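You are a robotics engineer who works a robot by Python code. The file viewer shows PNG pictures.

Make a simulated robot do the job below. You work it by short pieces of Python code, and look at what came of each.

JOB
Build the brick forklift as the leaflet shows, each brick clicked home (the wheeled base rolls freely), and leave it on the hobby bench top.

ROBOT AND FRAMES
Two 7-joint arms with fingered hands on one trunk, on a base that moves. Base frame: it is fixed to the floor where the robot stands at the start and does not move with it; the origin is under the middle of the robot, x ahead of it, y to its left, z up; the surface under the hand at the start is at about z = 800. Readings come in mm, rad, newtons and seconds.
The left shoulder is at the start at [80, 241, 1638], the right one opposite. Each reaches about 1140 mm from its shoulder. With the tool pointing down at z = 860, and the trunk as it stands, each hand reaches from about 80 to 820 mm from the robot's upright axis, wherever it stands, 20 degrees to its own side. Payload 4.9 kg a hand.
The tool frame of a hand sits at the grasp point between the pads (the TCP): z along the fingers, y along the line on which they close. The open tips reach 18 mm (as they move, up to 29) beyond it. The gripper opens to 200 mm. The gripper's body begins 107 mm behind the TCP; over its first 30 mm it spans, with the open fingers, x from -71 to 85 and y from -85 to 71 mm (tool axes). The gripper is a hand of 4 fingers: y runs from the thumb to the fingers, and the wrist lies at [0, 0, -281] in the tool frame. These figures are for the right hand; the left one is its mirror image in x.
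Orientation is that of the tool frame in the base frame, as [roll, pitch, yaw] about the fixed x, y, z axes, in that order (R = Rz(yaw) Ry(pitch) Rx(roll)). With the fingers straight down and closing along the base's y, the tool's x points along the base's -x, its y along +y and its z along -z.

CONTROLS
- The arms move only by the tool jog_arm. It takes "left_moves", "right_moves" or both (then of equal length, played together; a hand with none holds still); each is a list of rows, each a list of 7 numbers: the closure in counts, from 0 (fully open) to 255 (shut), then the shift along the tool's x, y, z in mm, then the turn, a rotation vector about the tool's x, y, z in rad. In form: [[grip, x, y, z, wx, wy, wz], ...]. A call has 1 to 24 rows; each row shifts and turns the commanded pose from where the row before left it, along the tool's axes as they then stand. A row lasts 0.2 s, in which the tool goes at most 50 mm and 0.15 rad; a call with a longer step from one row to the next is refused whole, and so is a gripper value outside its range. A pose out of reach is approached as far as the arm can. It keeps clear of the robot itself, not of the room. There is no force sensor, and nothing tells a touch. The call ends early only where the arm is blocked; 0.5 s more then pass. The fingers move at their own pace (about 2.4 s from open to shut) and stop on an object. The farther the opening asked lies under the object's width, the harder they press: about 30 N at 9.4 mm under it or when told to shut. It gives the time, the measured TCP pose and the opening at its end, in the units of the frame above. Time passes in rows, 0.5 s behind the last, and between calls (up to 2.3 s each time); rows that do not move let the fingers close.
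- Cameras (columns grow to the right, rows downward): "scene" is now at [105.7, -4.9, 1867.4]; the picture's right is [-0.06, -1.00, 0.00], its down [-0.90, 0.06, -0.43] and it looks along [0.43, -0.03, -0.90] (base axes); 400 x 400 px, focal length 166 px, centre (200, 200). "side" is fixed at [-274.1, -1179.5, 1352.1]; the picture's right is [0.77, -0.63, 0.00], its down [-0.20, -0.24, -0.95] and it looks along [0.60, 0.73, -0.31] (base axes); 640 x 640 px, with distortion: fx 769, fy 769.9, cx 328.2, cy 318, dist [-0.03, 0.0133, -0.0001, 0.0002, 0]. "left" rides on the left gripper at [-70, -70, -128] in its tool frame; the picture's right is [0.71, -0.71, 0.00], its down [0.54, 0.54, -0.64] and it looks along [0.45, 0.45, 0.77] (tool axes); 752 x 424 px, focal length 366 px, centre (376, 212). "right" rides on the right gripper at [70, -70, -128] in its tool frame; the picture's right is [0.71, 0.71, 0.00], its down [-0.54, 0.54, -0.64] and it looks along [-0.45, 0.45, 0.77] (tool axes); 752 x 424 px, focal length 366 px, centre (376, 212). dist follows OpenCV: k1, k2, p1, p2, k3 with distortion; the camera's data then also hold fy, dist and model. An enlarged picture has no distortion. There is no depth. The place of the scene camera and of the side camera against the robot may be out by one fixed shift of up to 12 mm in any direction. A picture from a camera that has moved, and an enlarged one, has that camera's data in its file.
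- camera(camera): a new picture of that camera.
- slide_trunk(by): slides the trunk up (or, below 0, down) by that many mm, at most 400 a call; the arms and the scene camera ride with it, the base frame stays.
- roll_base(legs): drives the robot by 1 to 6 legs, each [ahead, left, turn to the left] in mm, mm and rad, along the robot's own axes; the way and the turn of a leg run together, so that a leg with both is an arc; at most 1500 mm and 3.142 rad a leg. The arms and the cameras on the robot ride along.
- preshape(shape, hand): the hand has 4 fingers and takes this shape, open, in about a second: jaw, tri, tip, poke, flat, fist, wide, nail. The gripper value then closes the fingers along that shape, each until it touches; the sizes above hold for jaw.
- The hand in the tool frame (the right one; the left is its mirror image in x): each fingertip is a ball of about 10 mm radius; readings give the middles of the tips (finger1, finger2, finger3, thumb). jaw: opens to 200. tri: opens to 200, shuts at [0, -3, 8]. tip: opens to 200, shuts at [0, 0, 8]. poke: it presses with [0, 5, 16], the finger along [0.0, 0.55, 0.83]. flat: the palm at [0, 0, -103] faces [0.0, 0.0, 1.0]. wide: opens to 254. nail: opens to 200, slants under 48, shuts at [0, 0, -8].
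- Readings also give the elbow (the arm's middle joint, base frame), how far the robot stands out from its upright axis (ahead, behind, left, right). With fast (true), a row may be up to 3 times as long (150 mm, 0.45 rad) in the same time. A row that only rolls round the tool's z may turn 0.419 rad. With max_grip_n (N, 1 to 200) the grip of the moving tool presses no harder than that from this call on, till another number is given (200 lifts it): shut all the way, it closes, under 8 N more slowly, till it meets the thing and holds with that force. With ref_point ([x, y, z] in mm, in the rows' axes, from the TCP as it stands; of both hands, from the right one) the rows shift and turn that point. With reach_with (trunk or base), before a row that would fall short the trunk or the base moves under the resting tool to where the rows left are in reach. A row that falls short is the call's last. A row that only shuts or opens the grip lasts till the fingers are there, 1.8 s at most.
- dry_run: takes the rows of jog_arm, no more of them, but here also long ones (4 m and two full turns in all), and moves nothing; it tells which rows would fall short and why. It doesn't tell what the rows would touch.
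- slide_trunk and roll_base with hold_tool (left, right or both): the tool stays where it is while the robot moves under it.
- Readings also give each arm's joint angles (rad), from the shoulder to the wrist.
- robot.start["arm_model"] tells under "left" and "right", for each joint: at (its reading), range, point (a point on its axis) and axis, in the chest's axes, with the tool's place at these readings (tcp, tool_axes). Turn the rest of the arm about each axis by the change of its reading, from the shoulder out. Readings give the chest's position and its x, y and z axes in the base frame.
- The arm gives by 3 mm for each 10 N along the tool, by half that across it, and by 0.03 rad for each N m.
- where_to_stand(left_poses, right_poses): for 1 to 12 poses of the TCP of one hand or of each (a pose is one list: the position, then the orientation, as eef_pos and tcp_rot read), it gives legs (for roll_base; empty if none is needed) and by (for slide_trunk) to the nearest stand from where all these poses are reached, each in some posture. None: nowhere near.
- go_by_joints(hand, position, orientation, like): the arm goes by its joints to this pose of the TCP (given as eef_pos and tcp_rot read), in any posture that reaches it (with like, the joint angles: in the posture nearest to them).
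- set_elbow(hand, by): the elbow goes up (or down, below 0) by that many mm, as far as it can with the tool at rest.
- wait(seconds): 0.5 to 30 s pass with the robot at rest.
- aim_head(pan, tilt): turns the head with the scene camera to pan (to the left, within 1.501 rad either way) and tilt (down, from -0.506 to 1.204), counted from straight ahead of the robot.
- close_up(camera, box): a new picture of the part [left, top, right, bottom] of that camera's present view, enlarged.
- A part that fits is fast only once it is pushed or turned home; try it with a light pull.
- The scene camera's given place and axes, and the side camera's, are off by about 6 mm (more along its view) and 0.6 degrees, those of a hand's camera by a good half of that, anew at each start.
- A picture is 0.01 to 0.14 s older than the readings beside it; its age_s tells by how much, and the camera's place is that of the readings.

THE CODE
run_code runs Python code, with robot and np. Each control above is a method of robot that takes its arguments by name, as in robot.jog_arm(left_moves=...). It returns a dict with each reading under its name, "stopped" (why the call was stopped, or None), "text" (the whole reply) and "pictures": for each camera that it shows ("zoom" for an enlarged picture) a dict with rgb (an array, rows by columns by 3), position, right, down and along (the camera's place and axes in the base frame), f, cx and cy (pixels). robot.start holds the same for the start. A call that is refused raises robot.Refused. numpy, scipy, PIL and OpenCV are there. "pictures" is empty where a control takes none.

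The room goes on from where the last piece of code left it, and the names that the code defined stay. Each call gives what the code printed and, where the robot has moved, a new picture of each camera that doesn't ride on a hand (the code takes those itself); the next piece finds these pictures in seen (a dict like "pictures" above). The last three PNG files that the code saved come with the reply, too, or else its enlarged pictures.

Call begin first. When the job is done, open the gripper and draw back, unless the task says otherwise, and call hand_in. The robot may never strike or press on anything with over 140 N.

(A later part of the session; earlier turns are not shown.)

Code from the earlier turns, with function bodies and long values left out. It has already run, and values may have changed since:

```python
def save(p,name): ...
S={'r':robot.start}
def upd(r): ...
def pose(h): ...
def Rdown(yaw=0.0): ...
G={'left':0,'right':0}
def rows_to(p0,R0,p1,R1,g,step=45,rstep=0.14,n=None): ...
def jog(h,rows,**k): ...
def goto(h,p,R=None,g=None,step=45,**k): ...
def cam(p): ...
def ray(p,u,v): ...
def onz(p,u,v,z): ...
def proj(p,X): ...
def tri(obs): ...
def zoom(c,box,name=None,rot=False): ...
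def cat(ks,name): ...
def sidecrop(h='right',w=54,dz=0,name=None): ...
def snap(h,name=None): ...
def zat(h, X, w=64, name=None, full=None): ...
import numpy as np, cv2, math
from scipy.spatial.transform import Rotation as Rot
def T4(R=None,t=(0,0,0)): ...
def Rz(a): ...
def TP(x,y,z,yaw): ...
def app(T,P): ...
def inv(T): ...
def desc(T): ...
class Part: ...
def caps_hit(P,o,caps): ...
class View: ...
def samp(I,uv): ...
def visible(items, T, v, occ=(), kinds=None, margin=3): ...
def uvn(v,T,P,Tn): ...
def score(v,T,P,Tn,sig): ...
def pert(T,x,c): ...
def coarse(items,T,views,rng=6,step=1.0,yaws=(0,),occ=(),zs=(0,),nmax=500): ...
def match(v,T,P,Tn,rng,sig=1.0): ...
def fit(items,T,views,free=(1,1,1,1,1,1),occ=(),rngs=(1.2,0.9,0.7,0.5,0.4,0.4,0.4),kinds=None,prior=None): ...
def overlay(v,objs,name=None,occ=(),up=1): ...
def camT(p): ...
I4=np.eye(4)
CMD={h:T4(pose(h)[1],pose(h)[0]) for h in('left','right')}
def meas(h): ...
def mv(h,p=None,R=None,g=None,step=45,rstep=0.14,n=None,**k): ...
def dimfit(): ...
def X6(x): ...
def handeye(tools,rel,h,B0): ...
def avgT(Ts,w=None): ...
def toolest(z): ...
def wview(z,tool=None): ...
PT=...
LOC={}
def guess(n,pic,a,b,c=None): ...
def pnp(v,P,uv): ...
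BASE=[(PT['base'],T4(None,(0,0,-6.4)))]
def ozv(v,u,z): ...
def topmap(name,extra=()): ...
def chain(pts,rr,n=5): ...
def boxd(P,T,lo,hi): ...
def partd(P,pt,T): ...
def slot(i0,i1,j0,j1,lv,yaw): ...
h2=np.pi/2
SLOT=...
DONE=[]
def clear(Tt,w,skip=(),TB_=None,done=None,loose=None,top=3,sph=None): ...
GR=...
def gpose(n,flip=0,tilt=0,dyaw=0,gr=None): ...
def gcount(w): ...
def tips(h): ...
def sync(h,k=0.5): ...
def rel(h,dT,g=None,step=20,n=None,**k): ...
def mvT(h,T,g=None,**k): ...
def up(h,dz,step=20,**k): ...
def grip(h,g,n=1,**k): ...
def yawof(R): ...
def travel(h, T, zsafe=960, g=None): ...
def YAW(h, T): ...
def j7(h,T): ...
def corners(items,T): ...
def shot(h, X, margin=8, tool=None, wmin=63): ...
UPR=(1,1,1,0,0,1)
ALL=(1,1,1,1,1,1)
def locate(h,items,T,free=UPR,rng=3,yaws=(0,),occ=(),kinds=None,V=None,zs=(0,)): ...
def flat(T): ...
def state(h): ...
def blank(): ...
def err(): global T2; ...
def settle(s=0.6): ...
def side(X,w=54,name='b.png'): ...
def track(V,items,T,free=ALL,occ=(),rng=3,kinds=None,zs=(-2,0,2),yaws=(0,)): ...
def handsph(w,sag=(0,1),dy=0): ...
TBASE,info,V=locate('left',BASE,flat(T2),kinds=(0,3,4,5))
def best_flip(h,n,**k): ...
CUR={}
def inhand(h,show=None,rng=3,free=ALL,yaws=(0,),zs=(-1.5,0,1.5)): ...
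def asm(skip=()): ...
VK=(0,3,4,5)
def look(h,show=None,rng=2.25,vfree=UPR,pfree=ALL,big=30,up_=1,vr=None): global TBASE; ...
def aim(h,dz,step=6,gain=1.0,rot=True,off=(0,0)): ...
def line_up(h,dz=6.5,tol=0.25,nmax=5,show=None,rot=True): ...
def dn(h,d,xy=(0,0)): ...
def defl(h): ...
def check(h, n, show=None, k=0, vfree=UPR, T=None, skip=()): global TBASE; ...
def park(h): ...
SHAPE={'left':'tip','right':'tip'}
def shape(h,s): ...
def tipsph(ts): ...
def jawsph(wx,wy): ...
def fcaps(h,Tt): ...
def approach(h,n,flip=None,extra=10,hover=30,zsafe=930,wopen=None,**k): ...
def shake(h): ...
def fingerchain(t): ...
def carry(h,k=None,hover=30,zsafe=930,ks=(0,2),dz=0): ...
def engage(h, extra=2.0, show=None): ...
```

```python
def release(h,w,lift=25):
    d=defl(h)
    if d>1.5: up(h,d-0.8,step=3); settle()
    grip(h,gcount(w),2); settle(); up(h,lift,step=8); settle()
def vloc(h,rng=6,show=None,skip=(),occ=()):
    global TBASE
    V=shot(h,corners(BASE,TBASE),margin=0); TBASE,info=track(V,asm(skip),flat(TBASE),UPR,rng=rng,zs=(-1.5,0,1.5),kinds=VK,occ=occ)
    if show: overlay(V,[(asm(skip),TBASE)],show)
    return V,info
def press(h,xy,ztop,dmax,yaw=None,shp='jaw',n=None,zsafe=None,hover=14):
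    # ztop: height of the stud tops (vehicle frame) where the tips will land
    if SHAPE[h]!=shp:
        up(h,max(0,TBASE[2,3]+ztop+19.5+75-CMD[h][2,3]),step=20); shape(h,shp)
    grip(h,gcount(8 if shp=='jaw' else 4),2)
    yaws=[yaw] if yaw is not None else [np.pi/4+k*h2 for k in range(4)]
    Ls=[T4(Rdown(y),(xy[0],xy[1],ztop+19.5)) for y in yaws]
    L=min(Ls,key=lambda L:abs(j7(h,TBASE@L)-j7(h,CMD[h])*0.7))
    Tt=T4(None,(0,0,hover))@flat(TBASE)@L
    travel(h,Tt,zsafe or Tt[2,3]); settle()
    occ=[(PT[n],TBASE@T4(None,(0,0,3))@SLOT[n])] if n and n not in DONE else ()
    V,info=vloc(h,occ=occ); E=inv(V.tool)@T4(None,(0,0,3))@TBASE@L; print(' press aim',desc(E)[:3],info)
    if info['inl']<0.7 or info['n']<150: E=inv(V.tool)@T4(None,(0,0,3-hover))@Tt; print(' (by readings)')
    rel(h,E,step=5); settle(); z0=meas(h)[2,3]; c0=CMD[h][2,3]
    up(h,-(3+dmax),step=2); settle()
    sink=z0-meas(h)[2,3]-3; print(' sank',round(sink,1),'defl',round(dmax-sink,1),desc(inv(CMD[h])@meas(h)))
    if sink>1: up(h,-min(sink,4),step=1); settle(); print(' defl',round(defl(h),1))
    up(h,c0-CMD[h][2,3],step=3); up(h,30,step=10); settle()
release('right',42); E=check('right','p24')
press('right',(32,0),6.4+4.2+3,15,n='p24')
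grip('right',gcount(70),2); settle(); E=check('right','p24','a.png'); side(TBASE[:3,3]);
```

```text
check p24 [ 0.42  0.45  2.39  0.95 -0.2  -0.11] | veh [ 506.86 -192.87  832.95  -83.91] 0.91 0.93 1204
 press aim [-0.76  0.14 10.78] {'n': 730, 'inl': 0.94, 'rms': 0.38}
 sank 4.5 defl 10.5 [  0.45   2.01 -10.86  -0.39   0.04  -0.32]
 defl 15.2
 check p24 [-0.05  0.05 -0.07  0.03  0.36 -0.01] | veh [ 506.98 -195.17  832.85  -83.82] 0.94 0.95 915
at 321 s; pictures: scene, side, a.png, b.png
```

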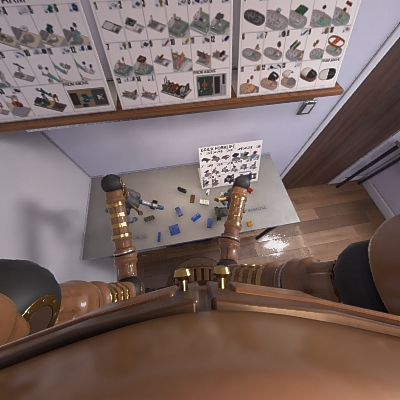

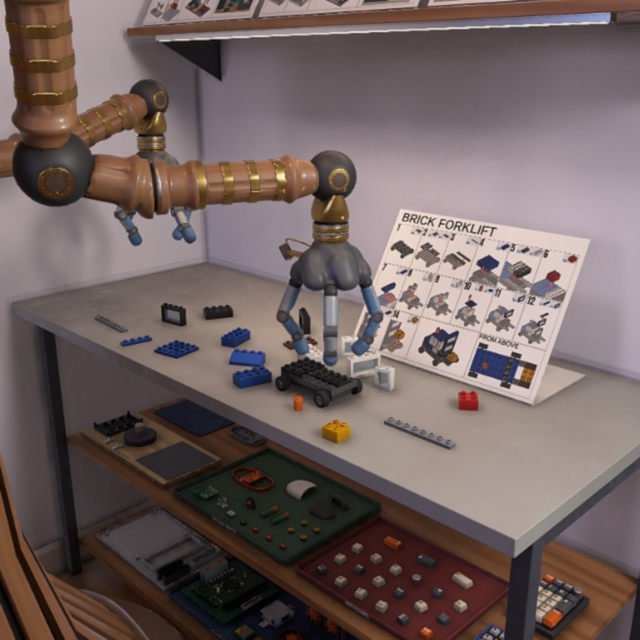

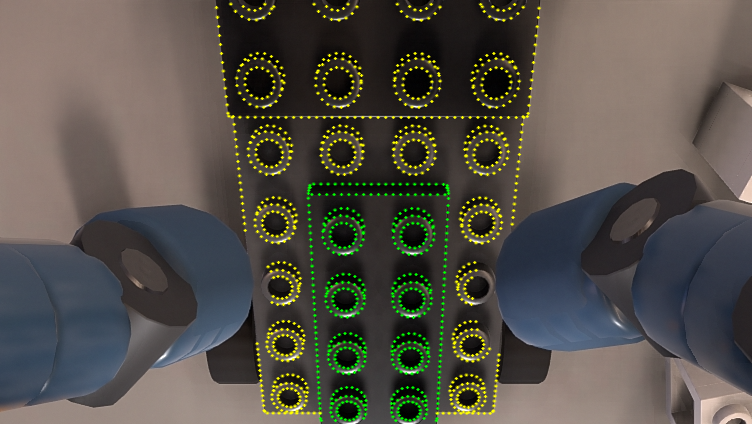

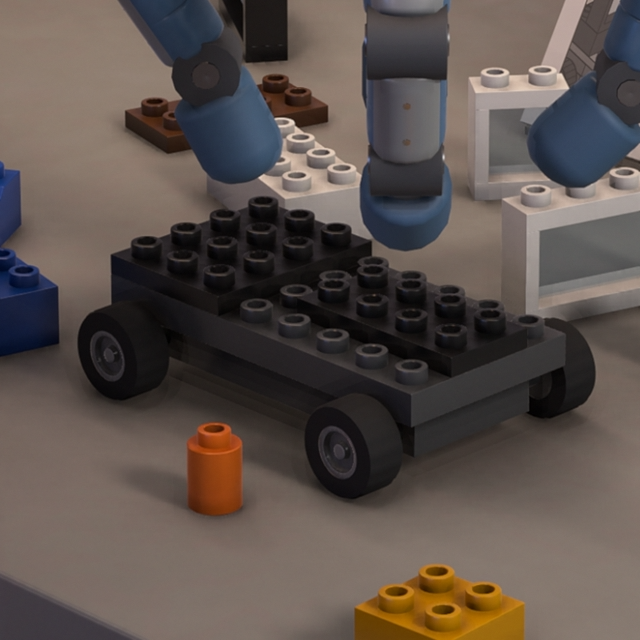

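```python
DONE.append('p24')
TIPZ={'tip':8,'jaw':8,'nail':-8.1}
def gpose(n,flip=0,tilt=0,dyaw=0,gr=None,tz=8):
    ax,c=GR[n] if gr is None else gr
    R=Rdown((-h2 if ax=='x' else 0)+np.pi*flip+dyaw)@Rot.from_euler('y',tilt).as_matrix()
    return T4(R,np.array(c)-tz*R[:,2]), 2*(PT[n].a if ax=='x' else PT[n].b)
def shapesph(s,w,sag=0.7):
    if s=='jaw': return jawsph(w,w)
    if s=='tip': return handsph(w)
    a=tipsph([(145,0,-12),(0,w/2+10,-8.1),(-145,0,-12),(0,-w/2-10,-8.1)]); return a
def approach(h,n,flip=None,extra=10,hover=30,zsafe=930,wopen=None,ignore=(),**k):
    k['tz']=TIPZ[SHAPE[h]]
    if flip is None: flip=best_flip(h,n,**k)
    Gp,w=gpose(n,flip,**k); it=[(PT[n],I4)]; wo=wopen or w+extra; fr=UPR if PT[n].kind!='round' else (1,1,1,0,0,0)
    cl=[c for c in clear(LOC[n]@Gp,wo,(n,),sph=shapesph(SHAPE[h],wo),top=5) if c[0] not in ignore][:3]
    print(n,'flip',flip,'j7',round(j7(h,LOC[n]@Gp),2),'clear',cl); assert cl[0][1]>1.5
    travel(h,T4(None,(0,0,hover))@LOC[n]@Gp,zsafe,g=gcount(wo)); settle()
    T,info,V=locate(h,it,LOC[n],free=fr,yaws=(-.03,0,.03) if PT[n].kind!='round' else (0,),rng=4.5,zs=(-1.5,0,1.5)); print(' seen',desc(T),info); assert info['inl']>0.75
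    rel(h,inv(V.tool)@T4(None,(0,0,3))@T@Gp,step=10); settle()
    for k_ in range(3):
        V=shot(h,corners(it,T)); T,info=track(V,it,T,fr,rng=2.25,zs=(-1,0,1)); E=inv(V.tool)@T@Gp
        if k_>0 and np.abs(E[:3,3]).max()<0.6 or k_==2: break
        if k_>0: E[2,3]=min(E[2,3],1.0)
        rel(h,E,step=2); settle()
    print(' err',desc(E),info)
    LOC[n]=TP(T[0,3],T[1,3],800,math.atan2(T[1,0],T[0,0])); CUR[h]=dict(n=n,Gp=Gp,w=w,H=inv(V.tool)@T)
    return V
def reshape(h,s,z=930):
    if SHAPE[h]!=s:
        if CMD[h][2,3]<z: up(h,z-CMD[h][2,3],step=25)
        shape(h,s)
def nail_lift(h,F=5,show='a.png'):
    grip(h,255,3,max_grip_n=F); settle(); V,T=inhand(h)
    up(h,6,step=2); settle(); V,T=inhand(h,zs=(-3,-1.5,0,1.5))
    up(h,8,step=2); settle(2); state(h); V,T=inhand(h,show); return T
reshape('right','nail')
V=approach('right','g1',gr=('y',(0,0,9.9)),ignore=('table',))
T=nail_lift('right'); side(T[:3,3]);
```

```text
g1 flip 1 j7 0.52 clear [('base', 13.2), ('V.p24', 16.9), ('wheel', 20.3)]
 seen [ 525.85 -423.74  799.56    0.      0.     97.49] {'n': 490, 'inl': 0.92, 'rms': 0.31}
 err [-0.08 -0.59 -0.24 -0.    0.05  0.06] {'n': 622, 'inl': 0.94, 'rms': 0.3}
 in hand [ 0.    0.75  1.39 -0.27 -0.   -0.17] world [ 526.33 -424.14  800.3    -0.33    0.04   97.72] {'n': 547, 'inl': 0.95, 'rms': 0.3}
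 in hand [-0.01  0.67  1.58 -1.65 -0.02 -0.17] world [ 526.35 -424.97  805.45   -1.69    0.02   97.73] {'n': 544, 'inl': 0.96, 'rms': 0.31}
right cmd [ 525.59 -424.74  815.05] meas-cmd [-0.14 -0.92  0.75 -0.04 -0.05 -0.15] open 11.8 [[122.5, 0.2, 3.2], [0.6, 14.1, -9.1], [-121.1, 0.1, 4.0], [0.4, -14.1, -9.3]]
 in hand [-0.07  0.72  1.7  -1.68 -0.08 -0.14] world [ 525.17 -424.64  811.38   -1.71    0.05   97.68] {'n': 545, 'inl': 0.95, 'rms': 0.32}
at 336 s; pictures: scene, side, a.png, b.png
```

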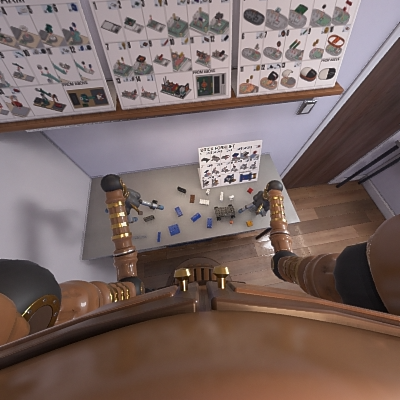

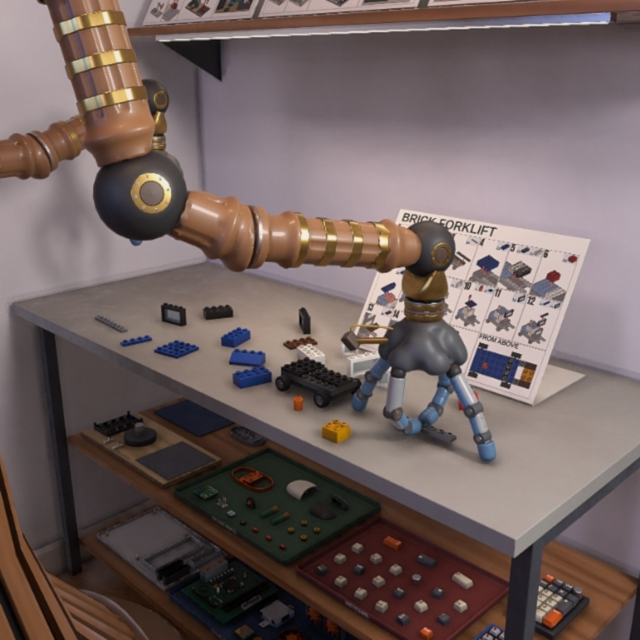

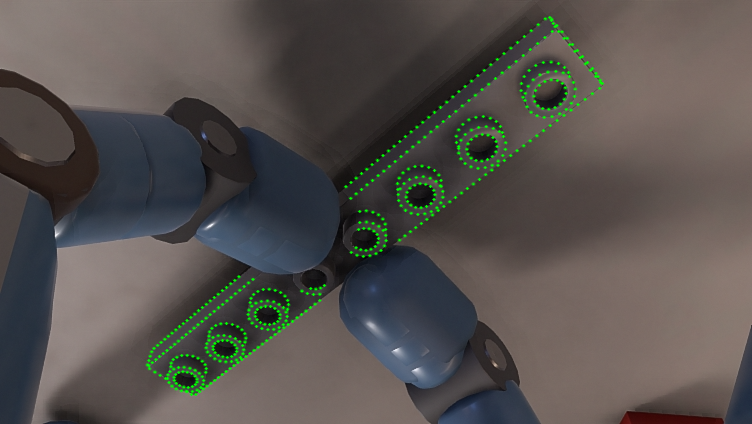

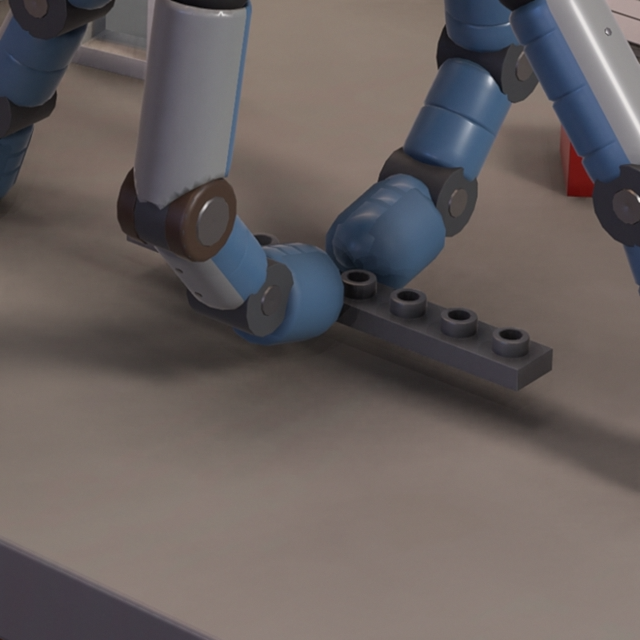

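```python
c=CUR['right']; up('right',25,step=8)
Tp=TP(500,-480,800,np.radians(97.5-91.3)); Tt=Tp@inv(c['H'])
print(j7('right',Tt),clear(Tt,0,('g1',),sph=tipsph(tips('right')),top=4))
travel('right',T4(None,(0,0,14))@Tt,880); settle(); V,T=inhand('right')
rel('right',inv(V.tool)@T4(None,(0,0,11))@Tp@inv(c['H'])); settle()
for k in range(7):
    up('right',-2); settle(); V,T=inhand('right'); print(round(defl('right'),1),tips('right')[[0,2]].tolist(),S['r']['right_opening'])
    if T[2,3]<800.8 or defl('right')>4: break
blank()
```

```text
-0.9488154512611882 [('table', -12.6), ('red', 48.9), ('yellow', 71.4), ('leaf', 112.5)]
 in hand [-0.21  1.23  2.66  0.15 -0.2  -0.08] world [ 500.77 -480.47  813.95    1.65   -0.05    6.16] {'n': 535, 'inl': 0.94, 'rms': 0.33}
 in hand [-0.17  1.21  2.61  0.26 -0.16 -0.1 ] world [ 499.94 -479.35  809.01    0.3     0.24    6.15] {'n': 535, 'inl': 0.96, 'rms': 0.32}
-0.1 [[119.9, 0.0, 3.6], [-121.1, 0.1, 4.0]] 10.0
 in hand [-0.17  1.2   2.6   0.24 -0.18 -0.1 ] world [ 499.53 -478.61  807.55    0.31    0.03    6.11] {'n': 535, 'inl': 0.95, 'rms': 0.31}
0.7 [[121.5, -0.2, 3.5], [-121.1, 0.1, 4.0]] 10.0
 in hand [-0.14  1.18  2.55  0.22 -0.14 -0.12] world [ 499.72 -479.83  805.61    0.33   -0.49    6.26] {'n': 535, 'inl': 0.95, 'rms': 0.3}
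0.9 [[121.5, -0.2, 3.5], [-121.1, 0.1, 4.0]] 10.0
 in hand [-0.13  1.17  2.54  0.21 -0.14 -0.12] world [ 499.61 -479.69  804.42    0.29   -0.85    6.22] {'n': 535, 'inl': 0.95, 'rms': 0.31}
2.3 [[121.5, -0.2, 3.5], [-121.1, 0.1, 4.0]] 10.0
 in hand [-0.12  1.15  2.51  0.19 -0.12 -0.13] world [ 499.38 -480.04  803.38    0.18   -1.22    6.29] {'n': 535, 'inl': 0.95, 'rms': 0.3}
1.6 [[121.0, -0.3, 3.5], [-121.1, 0.1, 4.0]] 10.0
 in hand [-0.11  1.13  2.49  0.17 -0.41 -0.11] world [ 499.39 -479.98  802.32    0.21   -1.46    6.34] {'n': 535, 'inl': 0.95, 'rms': 0.31}
2.7 [[122.7, -0.6, 3.1], [-121.1, 0.1, 4.0]] 10.0
 in hand [-0.09  0.66  2.03 -3.59 -1.57 -0.36] world [ 499.99 -479.85  801.02   -3.59   -0.63    6.56] {'n': 538, 'inl': 0.95, 'rms': 0.3}
3.0 [[121.5, -1.1, 3.0], [-121.1, 0.1, 4.0]] 10.4
at 351 s; pictures: scene, side, a.png
```

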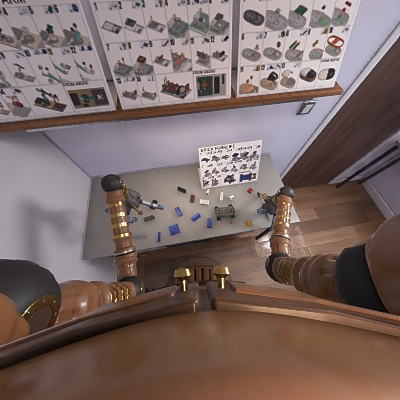

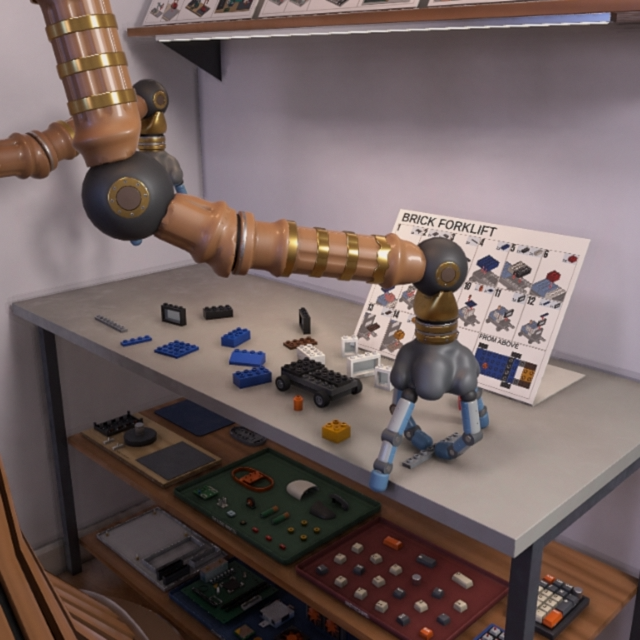

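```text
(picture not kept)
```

```python
grip('right',gcount(27),2); settle(); up('right',35,step=8); settle()
def reloc(h,n,T0,rng=4.5,yaws=(-4,-2,0,2,4),show=None):
    it=[(PT[n],I4)]; T,info,V=locate(h,it,TP(T0[0,3],T0[1,3],800,math.atan2(T0[1,0],T0[0,0])),rng=rng,yaws=np.radians(yaws)); print(' ',n,'lies',desc(T),info)
    LOC[n]=TP(T[0,3],T[1,3],800,math.atan2(T[1,0],T[0,0]))
    if show: overlay(V,[(it,T)],show)
reloc('right','g1',T)
V=approach('right','g1',flip=1,gr=('y',(-32,0,10.2)),tilt=0.17,ignore=('table',),zsafe=850,hover=20); state('right')
T=nail_lift('right'); side(T[:3,3]);
```

```text
g1 lies [ 499.65 -480.12  800.11    0.      0.      6.62] {'n': 521, 'inl': 0.89, 'rms': 0.32}
g1 flip 1 j7 -0.9 clear [('yellow', 47.1), ('red', 60.8), ('leaf', 130.5)]
 seen [ 500.42 -480.16  800.17    0.      0.      6.67] {'n': 584, 'inl': 0.86, 'rms': 0.3}
 err [-0.36  0.11  0.27  0.25  0.14  0.12] {'n': 627, 'inl': 0.91, 'rms': 0.3}
right cmd [ 469.85 -484.56  801.86] meas-cmd [-0.61  1.07 -0.44 -0.07 -0.18 -0.14] open 27.7 [[145.2, -0.9, -12.0], [0.0, 22.9, -8.0], [-146.2, -0.1, -14.4], [0.1, -23.4, -7.8]]
 in hand [-0.41  0.52  1.61  0.15  0.26 -0.14] world [ 500.25 -479.78  800.4    -0.23   -0.1     6.79] {'n': 543, 'inl': 0.88, 'rms': 0.32}
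 in hand [-0.49  0.72  2.83 -0.13  0.21 -0.29] world [ 500.05 -480.45  803.92   -0.45   -0.1     6.95] {'n': 541, 'inl': 0.94, 'rms': 0.32}
right cmd [ 469.85 -484.56  815.86] meas-cmd [ 0.04  0.24 -0.74 -0.12 -0.12 -0.2 ] open 8.4 [[121.2, -0.1, 3.6], [-0.1, 14.7, -8.1], [-121.3, 0.6, 4.0], [0.3, -13.6, -7.8]]
 in hand [-0.48  0.72  2.83 -0.13  0.19 -0.28] world [ 500.23 -480.59  812.41   -0.48   -0.08    6.92] {'n': 541, 'inl': 0.93, 'rms': 0.33}
at 367 s; pictures: scene, side, a.png, b.png
```

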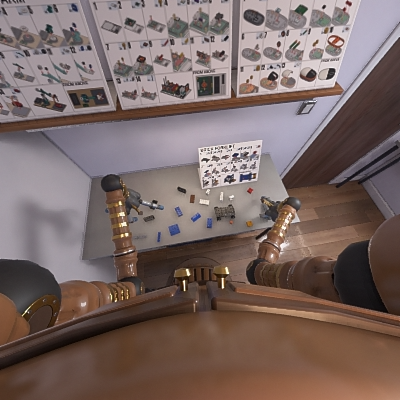

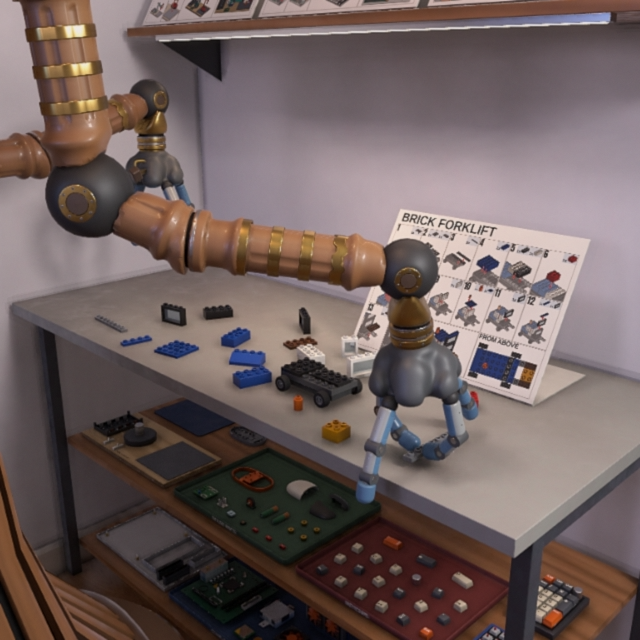

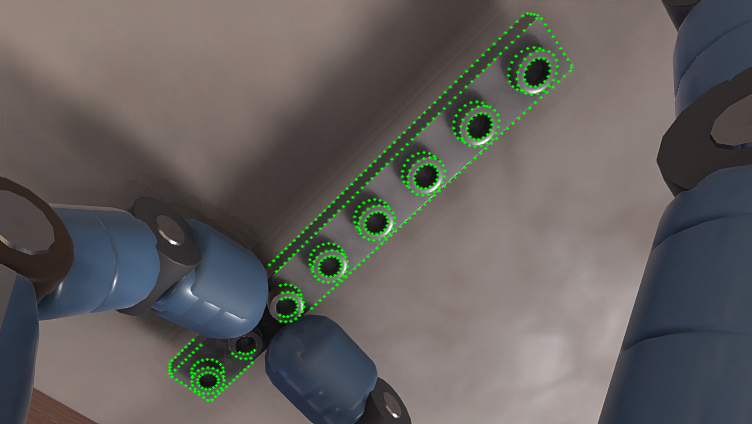

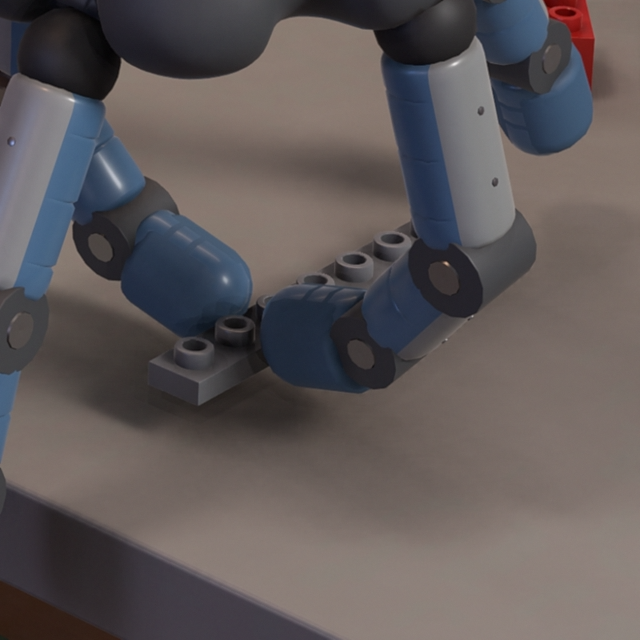

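```python
def line_up(h,dz=6.5,tol=0.3,nmax=4,show=None,rot=True,off=(0,0),first=True):
    E=look(h,rng=3.75,vr=6) if first else CUR[h]['E']
    for k in range(nmax):
        aim(h,dz,gain=1.0 if k<2 else 0.7,rot=rot and (k<2 or np.abs(desc(E)[3:]).max()>0.3),off=off); E=look(h,show=show); d=desc(E)
        if np.abs(d[:2]-off).max()<tol and abs(d[2]-dz)<1.0 and abs(d[5])<0.35: break
    return E
def engage(h,extra=2.0,show=None,off=(0,0),zstop=3.9,nmax=9):
    E=CUR[h]['E']
    for k in range(nmax):
        d=desc(E)
        if d[2]<zstop: break
        o=np.array(off) if d[2]>6 else np.zeros(2); ex=d[:2]-o
        e=np.where(np.abs(ex)>0.2,-0.8*ex,0)
        dn(h,1.5 if (np.abs(ex).max()<0.7 or d[2]>9) else 0.0,e); E=look(h,show=show)
    if extra: dn(h,extra); E=look(h,show=show)
    return E
up('right',30,step=8)
carry('right',k=2,zsafe=910,dz=3); E=line_up('right',8.5,show='a.png',off=(0.25,-0.25))
side(TBASE[:3,3]+[0,-30,0]);
```

```text
g1 k 2 j7 0.19 clear [('V.p34', 2.1), ('table', 4.9), ('base', 8.5), ('V.p24', 9.0)]
 off [-0.95  1.33 30.92 -0.47 -0.18 -0.14] | hand [-0.41  0.69  2.85  0.33  0.09 -0.23] | veh [ 506.47 -194.73  832.4   -83.96] 0.96 0.93 1046
 off [ 1.17 -1.68  8.97 -1.46 -0.46  0.28] | hand [-0.49  0.86  2.93  1.7  -0.07  0.04] | veh [ 506.71 -195.76  832.21  -83.85] 0.95 0.93 909
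 off [ 0.11 -0.4   9.29 -0.58  0.4  -0.05] | hand [-0.51  0.93  2.97  2.44  0.03  0.01] | veh [ 506.31 -195.41  832.83  -83.81] 0.96 0.92 925
at 377 s; pictures: scene, side, a.png, b.png
```

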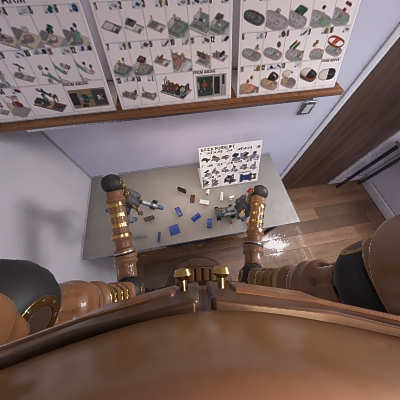

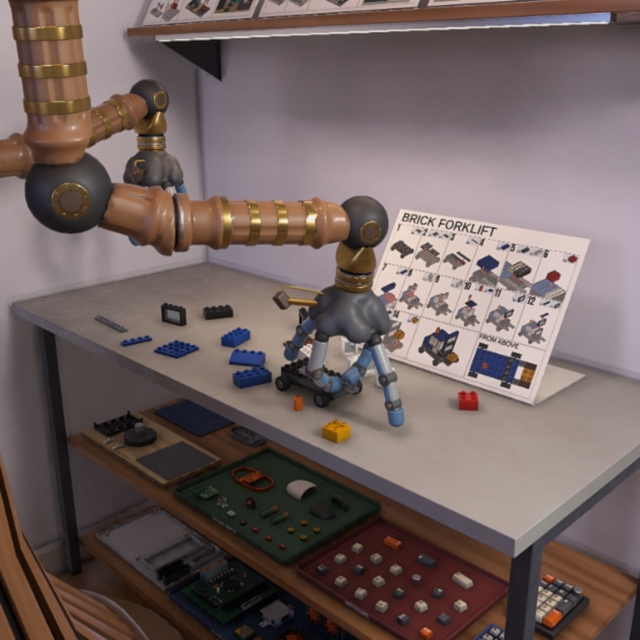

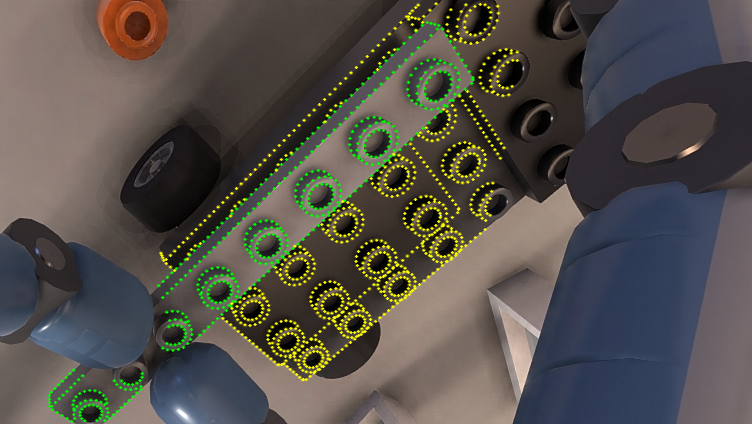

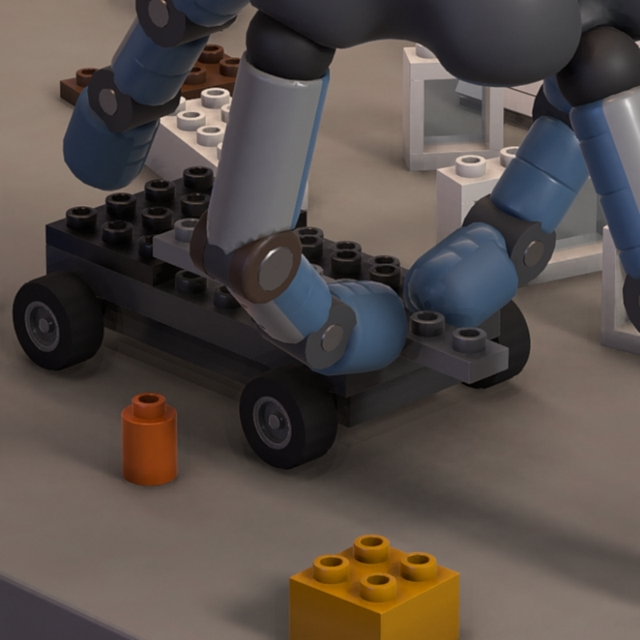

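```python
E=engage('right',0,'a.png',off=(0.25,-0.25),zstop=4.1,nmax=6); state('right'); E=look('right',vfree=ALL)
side(TBASE[:3,3]+[0,-30,0]);
```

```text
off [-0.11  0.57  7.35 -0.56  0.32 -0.09] | hand [-0.51  0.96  2.96  2.45  0.    0.01] | veh [ 507.09 -195.11  832.56  -83.79] 0.94 0.92 921
 off [ 0.25 -0.77  6.91  0.64  0.38 -0.32] | hand [-0.52  0.77  3.06  1.2  -0.01  0.05] | veh [ 507.04 -195.42  832.65  -83.88] 0.96 0.95 913
 off [-0.05 -0.8   5.81  0.73  0.34 -0.31] | hand [-0.56  0.77  3.1   1.15 -0.05  0.03] | veh [ 507.32 -195.39  831.96  -83.8 ] 0.95 0.94 910
 off [-0.11  0.17  5.2   0.76  0.34 -0.32] | hand [-0.56  0.76  3.1   1.12 -0.06  0.03] | veh [ 507.84 -194.99  831.78  -83.83] 0.94 0.94 914
 off [ 0.04  0.02  3.58  0.67  0.39 -0.31] | hand [-0.58  0.76  3.12  1.19  0.02  0.01] | veh [ 507.22 -196.13  832.29  -83.8 ] 0.95 0.95 903
right cmd [ 491.07 -276.    840.02] meas-cmd [-2.13 -0.59 -0.28 -0.07  0.11 -0.04] open 7.7 [[121.2, -0.1, 3.6], [0.3, 15.5, -7.1], [-121.3, 0.6, 4.0], [0.3, -13.5, -7.1]]
 off [ 0.02  0.02  3.64  0.63  0.24 -0.38] | hand [-0.58  0.76  3.12  1.2   0.03  0.01] | veh [ 507.16 -196.12  832.37    0.02    0.15  -83.73] 0.95 0.94 903
at 382 s; pictures: scene, side, a.png, b.png
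```

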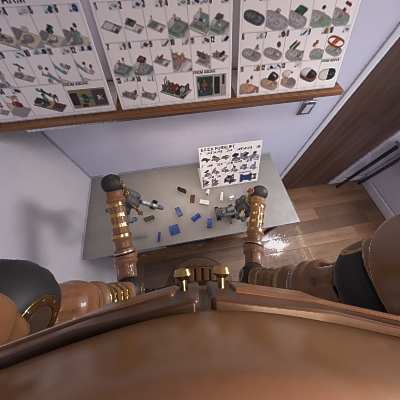

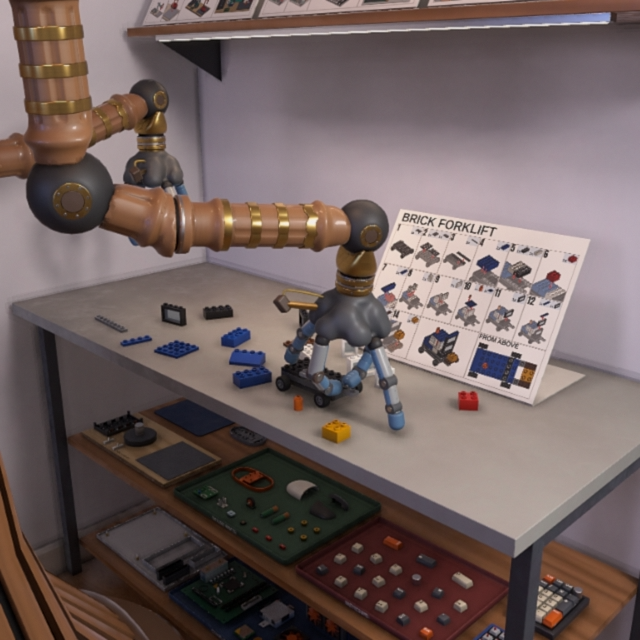

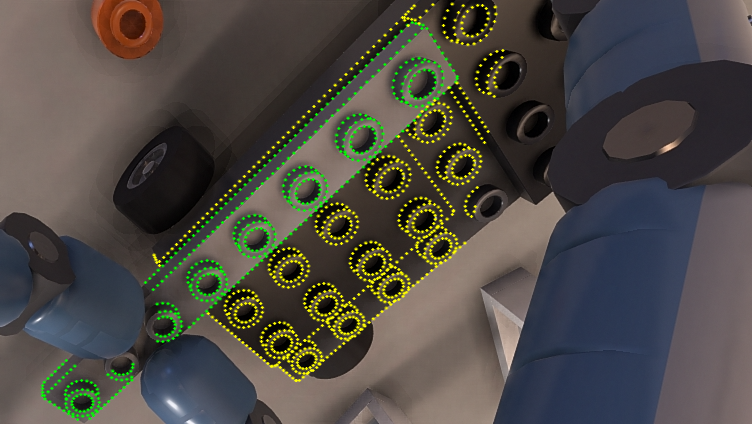

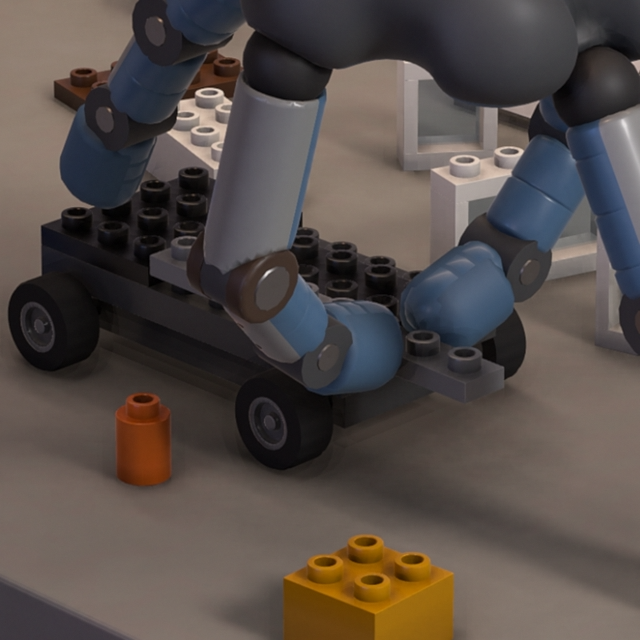

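```python
release('right',27,30); E=check('right','g1',k=2); d=desc(E); assert np.abs(d[:2]).max()<0.9 and d[2]<4.3
y_=min((h2,-h2),key=lambda y:abs(j7('right',TBASE@T4(Rdown(y),(24,-24,30)))))
press('right',(24,-24),6.4+4.2+3,12,yaw=y_,shp='tip',n='g1')
grip('right',gcount(70),2); settle(); E=check('right','g1','a.png'); side(TBASE[:3,3]+[0,-30,0]);
```

```text
check g1 [0.07 0.11 3.26 0.59 0.71 0.01] | veh [ 506.72 -195.3   832.72  -83.86] 0.97 0.92 1395
 press aim [ 0.06  0.45 13.07] {'n': 1362, 'inl': 0.95, 'rms': 0.32}
 sank 4.5 defl 7.5 [-0.49 -1.62 -8.16  0.14 -0.07  0.05]
 defl 12.1
 check g1 [ 0.09 -0.05 -0.11 -0.05 -0.09  0.06] | veh [ 507.75 -201.61  832.05  -83.87] 0.8 0.69 1375
at 410 s; pictures: scene, side, a.png, b.png
```

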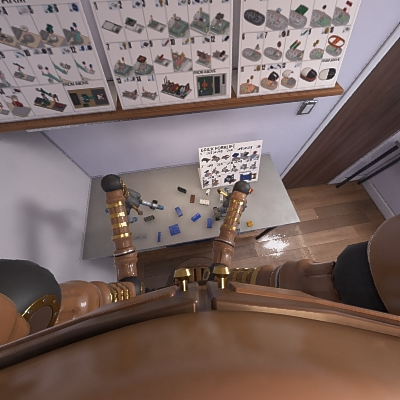

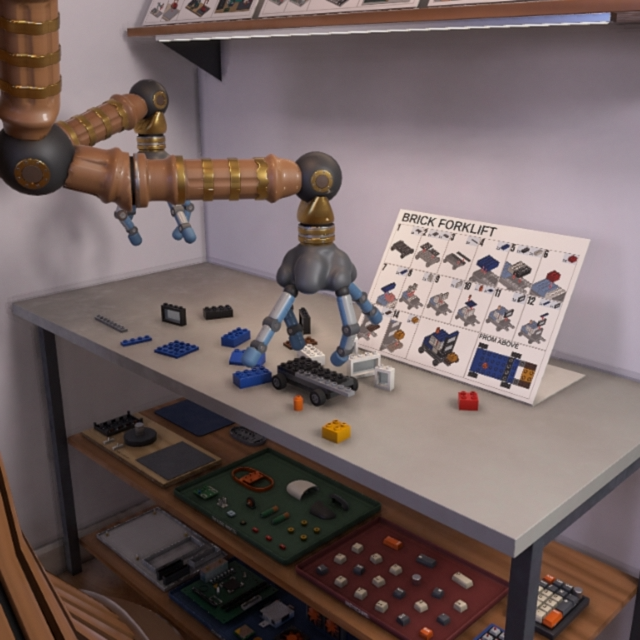

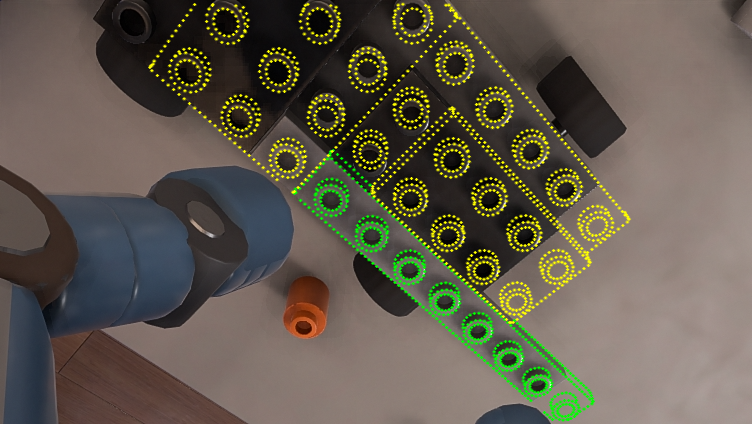

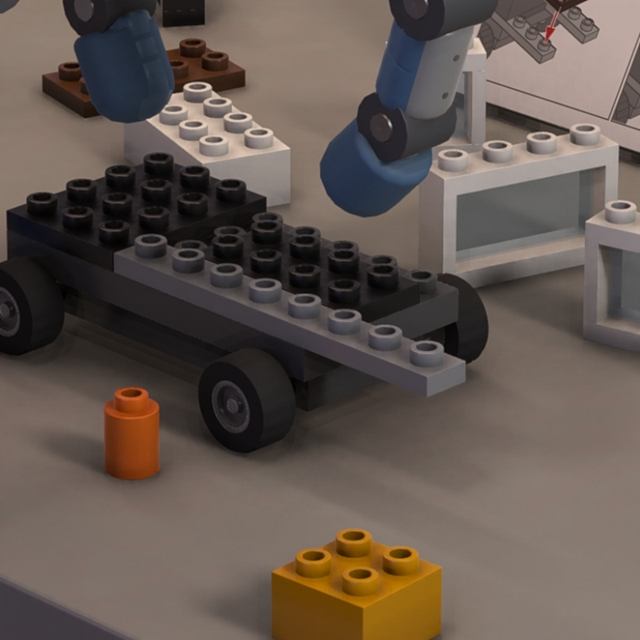

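```python
def vfit(V,items,occ=(),span=20,free=UPR):
    T0=flat(TBASE); P,Tn,K=visible(items,T0,V,occ,(0,3,4,5),margin=-60)
    if len(P)>900: k=np.random.RandomState(0).choice(len(P),900,replace=False);P,Tn=P[k],Tn[k]
    sc=V.f/np.linalg.norm(T0[:3,3]-V.C[:3,3]); sig=max(1.0,round(sc*0.4*2)/2); _,nn=uvn(V,T0,P,Tn)
    xs=np.arange(-span,span+.1,0.8); dd=np.array([[T0[:3,:3]@[x,y,0] for y in np.arange(-2.4,2.5,0.8)] for x in xs])
    uv=V.pr(app(T0,P)[None,None]+dd[:,:,None]); gg=samp(V.ten(sig),uv); s=(gg[...,0]*(nn[:,0]**2-nn[:,1]**2)+gg[...,1]*2*nn[:,0]*nn[:,1]).sum(-1)
    sx=s.max(1); cands=[]
    for i in np.argsort(-sx):
        if sx[i]<0.6*sx.max() or len(cands)>=3: break
        if all(abs(xs[i]-xs[j])>6 for j in cands): cands.append(i)
    out=[]
    for i in cands:
        T,info=track(V,items,T4(None,dd[i,s[i].argmax()])@T0,free,occ=occ,rng=1.5,zs=(-1.5,0,1.5),kinds=VK); out.append((info['inl'],T,info))
        if info['inl']>0.9: break
    _,T,info=max(out,key=lambda o:o[0]); return T,info
def vloc(h,show=None,skip=(),occ=(),span=20):
    global TBASE
    V=shot(h,corners(BASE,TBASE),margin=10); TBASE,info=vfit(V,asm(skip),occ,span)
    if show: overlay(V,[(asm(skip),TBASE)],show)
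    return V,info
def check(h,n,show=None,k=0,skip=()):
    global TBASE
    sl=SLOT[n]@TP(0,0,0,k*h2); it=[(PT[n],I4)]; T0=flat(TBASE)@sl
    V2=shot(h,np.vstack([corners(BASE,TBASE),corners(it,T0)]),margin=6); tool=V2.tool; rest=asm((n,)+tuple(skip))
    Tb,i2=vfit(V2,rest,[(PT[n],T0)]); 
    Tb,i2=fit(rest,Tb,[V2],UPR,[(PT[n],Tb@sl)],kinds=VK); TBASE=Tb; T0=Tb@sl
    V=shot(h,corners(it,T0),margin=4,tool=tool)
    T,i1=track(V,it,T0,ALL if PT[n].kind!='round' else (1,1,1,1,1,0),occ=[(p,Tb@L) for p,L in rest],rng=1.5,zs=(0,1,2,3,4),kinds=(0,1,3,4,5))
    Ev=T4(Tb[:3,:3].T@T[:3,:3]@sl[:3,:3].T,app(inv(Tb),T[:3,3])-sl[:3,3])
    print(' check',n,desc(Ev),'| veh',desc(Tb)[[0,1,2,5]],i1['inl'],i2['inl'],i2['n'])
    if show: overlay(V2,[(it,T),(rest,Tb)],show)
    return Ev
E=check('right','g1','a.png'); DONE.append('g1')
```

```text
check g1 [ 0.14 -0.11 -0.25 -0.12 -0.16  0.07] | veh [ 506.03 -185.73  831.99  -83.86] 0.95 0.92 1196
at 410 s; pictures: a.png
```

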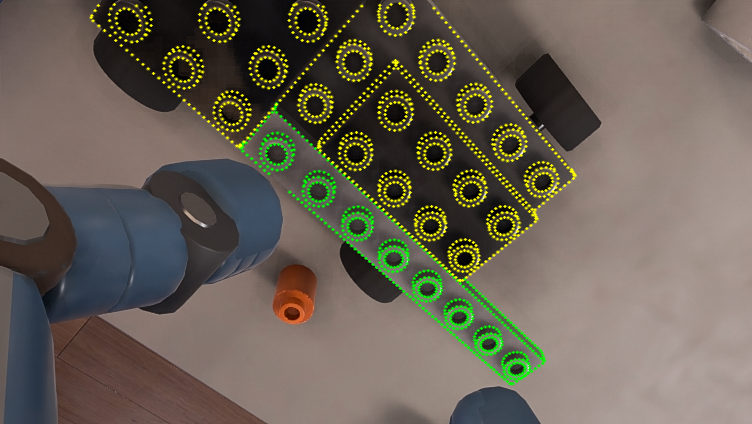

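```python
park('right'); reshape('left','nail')
V=approach('left','g2',flip=0,gr=('y',(-32,0,9.9)),ignore=('table',))
T=nail_lift('left')
c=CUR['left']; Tp=TP(405,420,800,np.radians(6.2)); Tt=Tp@inv(c['H'])
print(j7('left',Tt),clear(Tt,0,('g2',),sph=tipsph(tips('left')),top=4))
```

```text
g2 flip 0 j7 -0.49 clear [('p14', 11.3), ('k2', 74.7), ('roof', 85.4)]
 seen [376.39 383.28 801.44   0.     0.   -87.11] {'n': 624, 'inl': 0.9, 'rms': 0.33}
 err [ 0.54 -0.53 -0.05  0.15  0.03  0.29] {'n': 615, 'inl': 0.92, 'rms': 0.34}
 in hand [ 0.61  0.68  1.81 -0.43  0.04 -0.03] world [377.25 382.81 801.34   0.64   0.11 -86.75] {'n': 542, 'inl': 0.92, 'rms': 0.31}
 in hand [ 0.61  0.94  2.06  1.26  0.24 -0.15] world [378.01 383.33 804.3   -1.01   0.26 -86.64] {'n': 540, 'inl': 0.94, 'rms': 0.37}
left cmd [374.87 415.25 816.05] meas-cmd [-1.17  0.18  1.55 -0.39 -0.06 -0.17] open 9.8 [[-122.8, 0.8, 2.6], [-0.7, 14.8, -8.4], [123.1, -0.2, 2.8], [0.7, -13.2, -7.4]]
 in hand [ 0.6   0.94  2.05  1.15  0.18 -0.13] world [377.51 383.28 811.41  -1.     0.16 -86.67] {'n': 540, 'inl': 0.92, 'rms': 0.37}
1.1406122746855107 [('table', -11.4), ('k2', 74.6), ('p14', 98.1), ('black', 127.2)]
at 428 s; pictures: scene, side, a.png
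```

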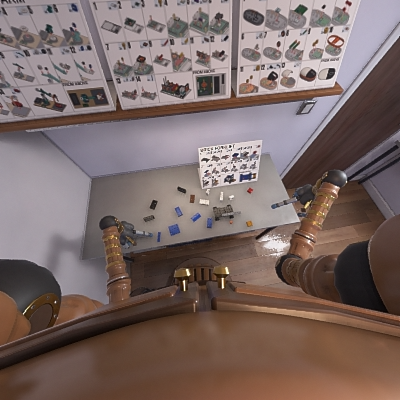

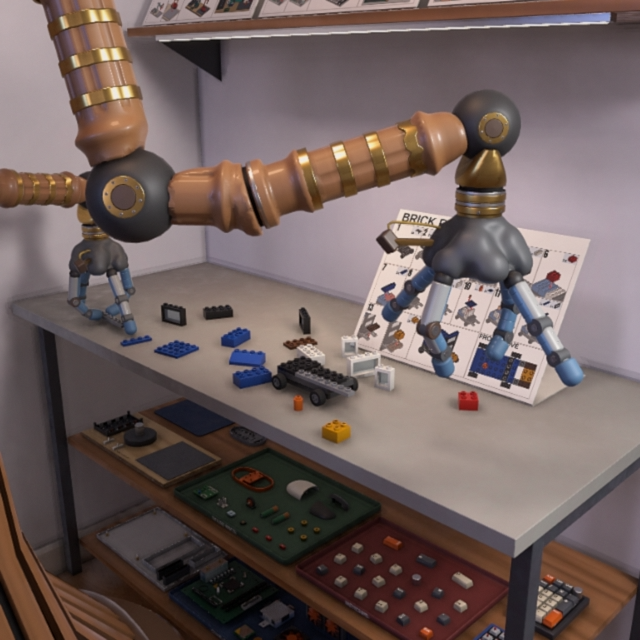

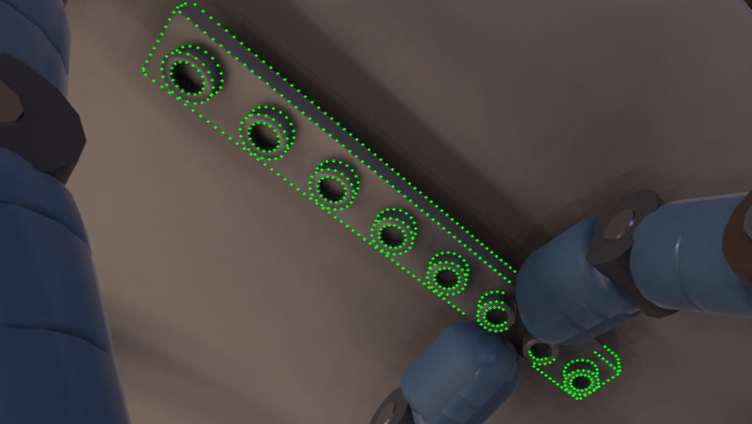

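```python
up('left',25,step=8)
Tq=Tp@T4(None,(-64,0,0))@T4(Rot.from_euler('y',-0.05).as_matrix())@T4(None,(64,0,0))   # far end up, near end down
travel('left',T4(None,(0,0,14))@Tq@inv(c['H']),880); settle(); V,T=inhand('left')
rel('left',inv(V.tool)@T4(None,(0,0,5))@Tq@inv(c['H'])); settle()
for k in range(6):
    up('left',-1.5); settle(); V,T=inhand('left'); low=app(T,[-64,0,0])[2]; print(round(defl('left'),1),round(low,1))
    if low<801.3 or defl('left')>3.5: break
grip('left',gcount(27),2); settle(); up('left',35,step=8); settle()
reloc('left','g2',T,show='a.png')
V=approach('left','g2',flip=1,gr=('y',(-32,0,10.2)),tilt=0.17,ignore=('table',),zsafe=900,hover=20); state('left')
T=nail_lift('left')
```

```text
in hand [ 0.59  0.95  2.06  0.58  0.34 -0.12] world [405.96 419.12 816.66   0.42  -2.9    6.03] {'n': 540, 'inl': 0.88, 'rms': 0.39}
 in hand [ 0.57  0.98  2.01  0.28  0.24 -0.05] world [404.66 421.41 807.66   0.79  -2.92   6.48] {'n': 539, 'inl': 0.92, 'rms': 0.36}
0.2 804.4
 in hand [ 0.56  0.97  2.    0.3   0.23 -0.04] world [404.01 419.87 805.34   0.76  -2.89   6.47] {'n': 539, 'inl': 0.92, 'rms': 0.36}
-1.1 802.1
 in hand [ 0.56  0.84  2.08  0.13  0.26 -0.07] world [403.85 421.03 804.34   0.87  -2.96   6.42] {'n': 537, 'inl': 0.92, 'rms': 0.35}
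-0.6 801.0
  g2 lies [403.33 421.06 800.95   0.     0.     6.37] {'n': 476, 'inl': 0.88, 'rms': 0.29}
g2 flip 1 j7 -2.0 clear [('k2', 79.4), ('p14', 92.8), ('black', 123.9)]
 seen [403.22 419.53 800.79   0.     0.     6.45] {'n': 547, 'inl': 0.9, 'rms': 0.39}
 err [0.56 0.28 0.71 0.15 0.11 0.03] {'n': 631, 'inl': 0.89, 'rms': 0.39}
left cmd [372.65 415.93 801.98] meas-cmd [ 0.57 -1.83 -0.64  0.06  0.   -0.05] open 27.2 [[-143.2, -0.6, -10.3], [-1.7, 23.5, -8.3], [143.8, 0.2, -10.7], [0.1, -23.9, -7.2]]
 in hand [ 0.62  1.28  0.83  0.64  0.19 -0.51] world [403.5  419.3  800.7    0.39  -0.09   7.1 ] {'n': 543, 'inl': 0.92, 'rms': 0.39}
 in hand [ 0.51  1.7   2.99  1.04 -0.41 -0.07] world [404.94 418.71 801.68   0.81   0.54   6.78] {'n': 523, 'inl': 0.95, 'rms': 0.37}
left cmd [372.65 415.93 815.98] meas-cmd [-0.01 -0.45  1.91  0.06  0.   -0.05] open 9.3 [[-132.5, 0.0, -2.3], [-0.1, 15.1, -7.8], [136.8, 0.6, -6.2], [0.0, -12.8, -7.6]]
 in hand [ 0.53  1.7   3.07  1.46 -0.4  -0.01] world [403.85 417.83 809.55   1.24   0.56   6.71] {'n': 524, 'inl': 0.92, 'rms': 0.42}
at 462 s; pictures: scene, side, a.png
```

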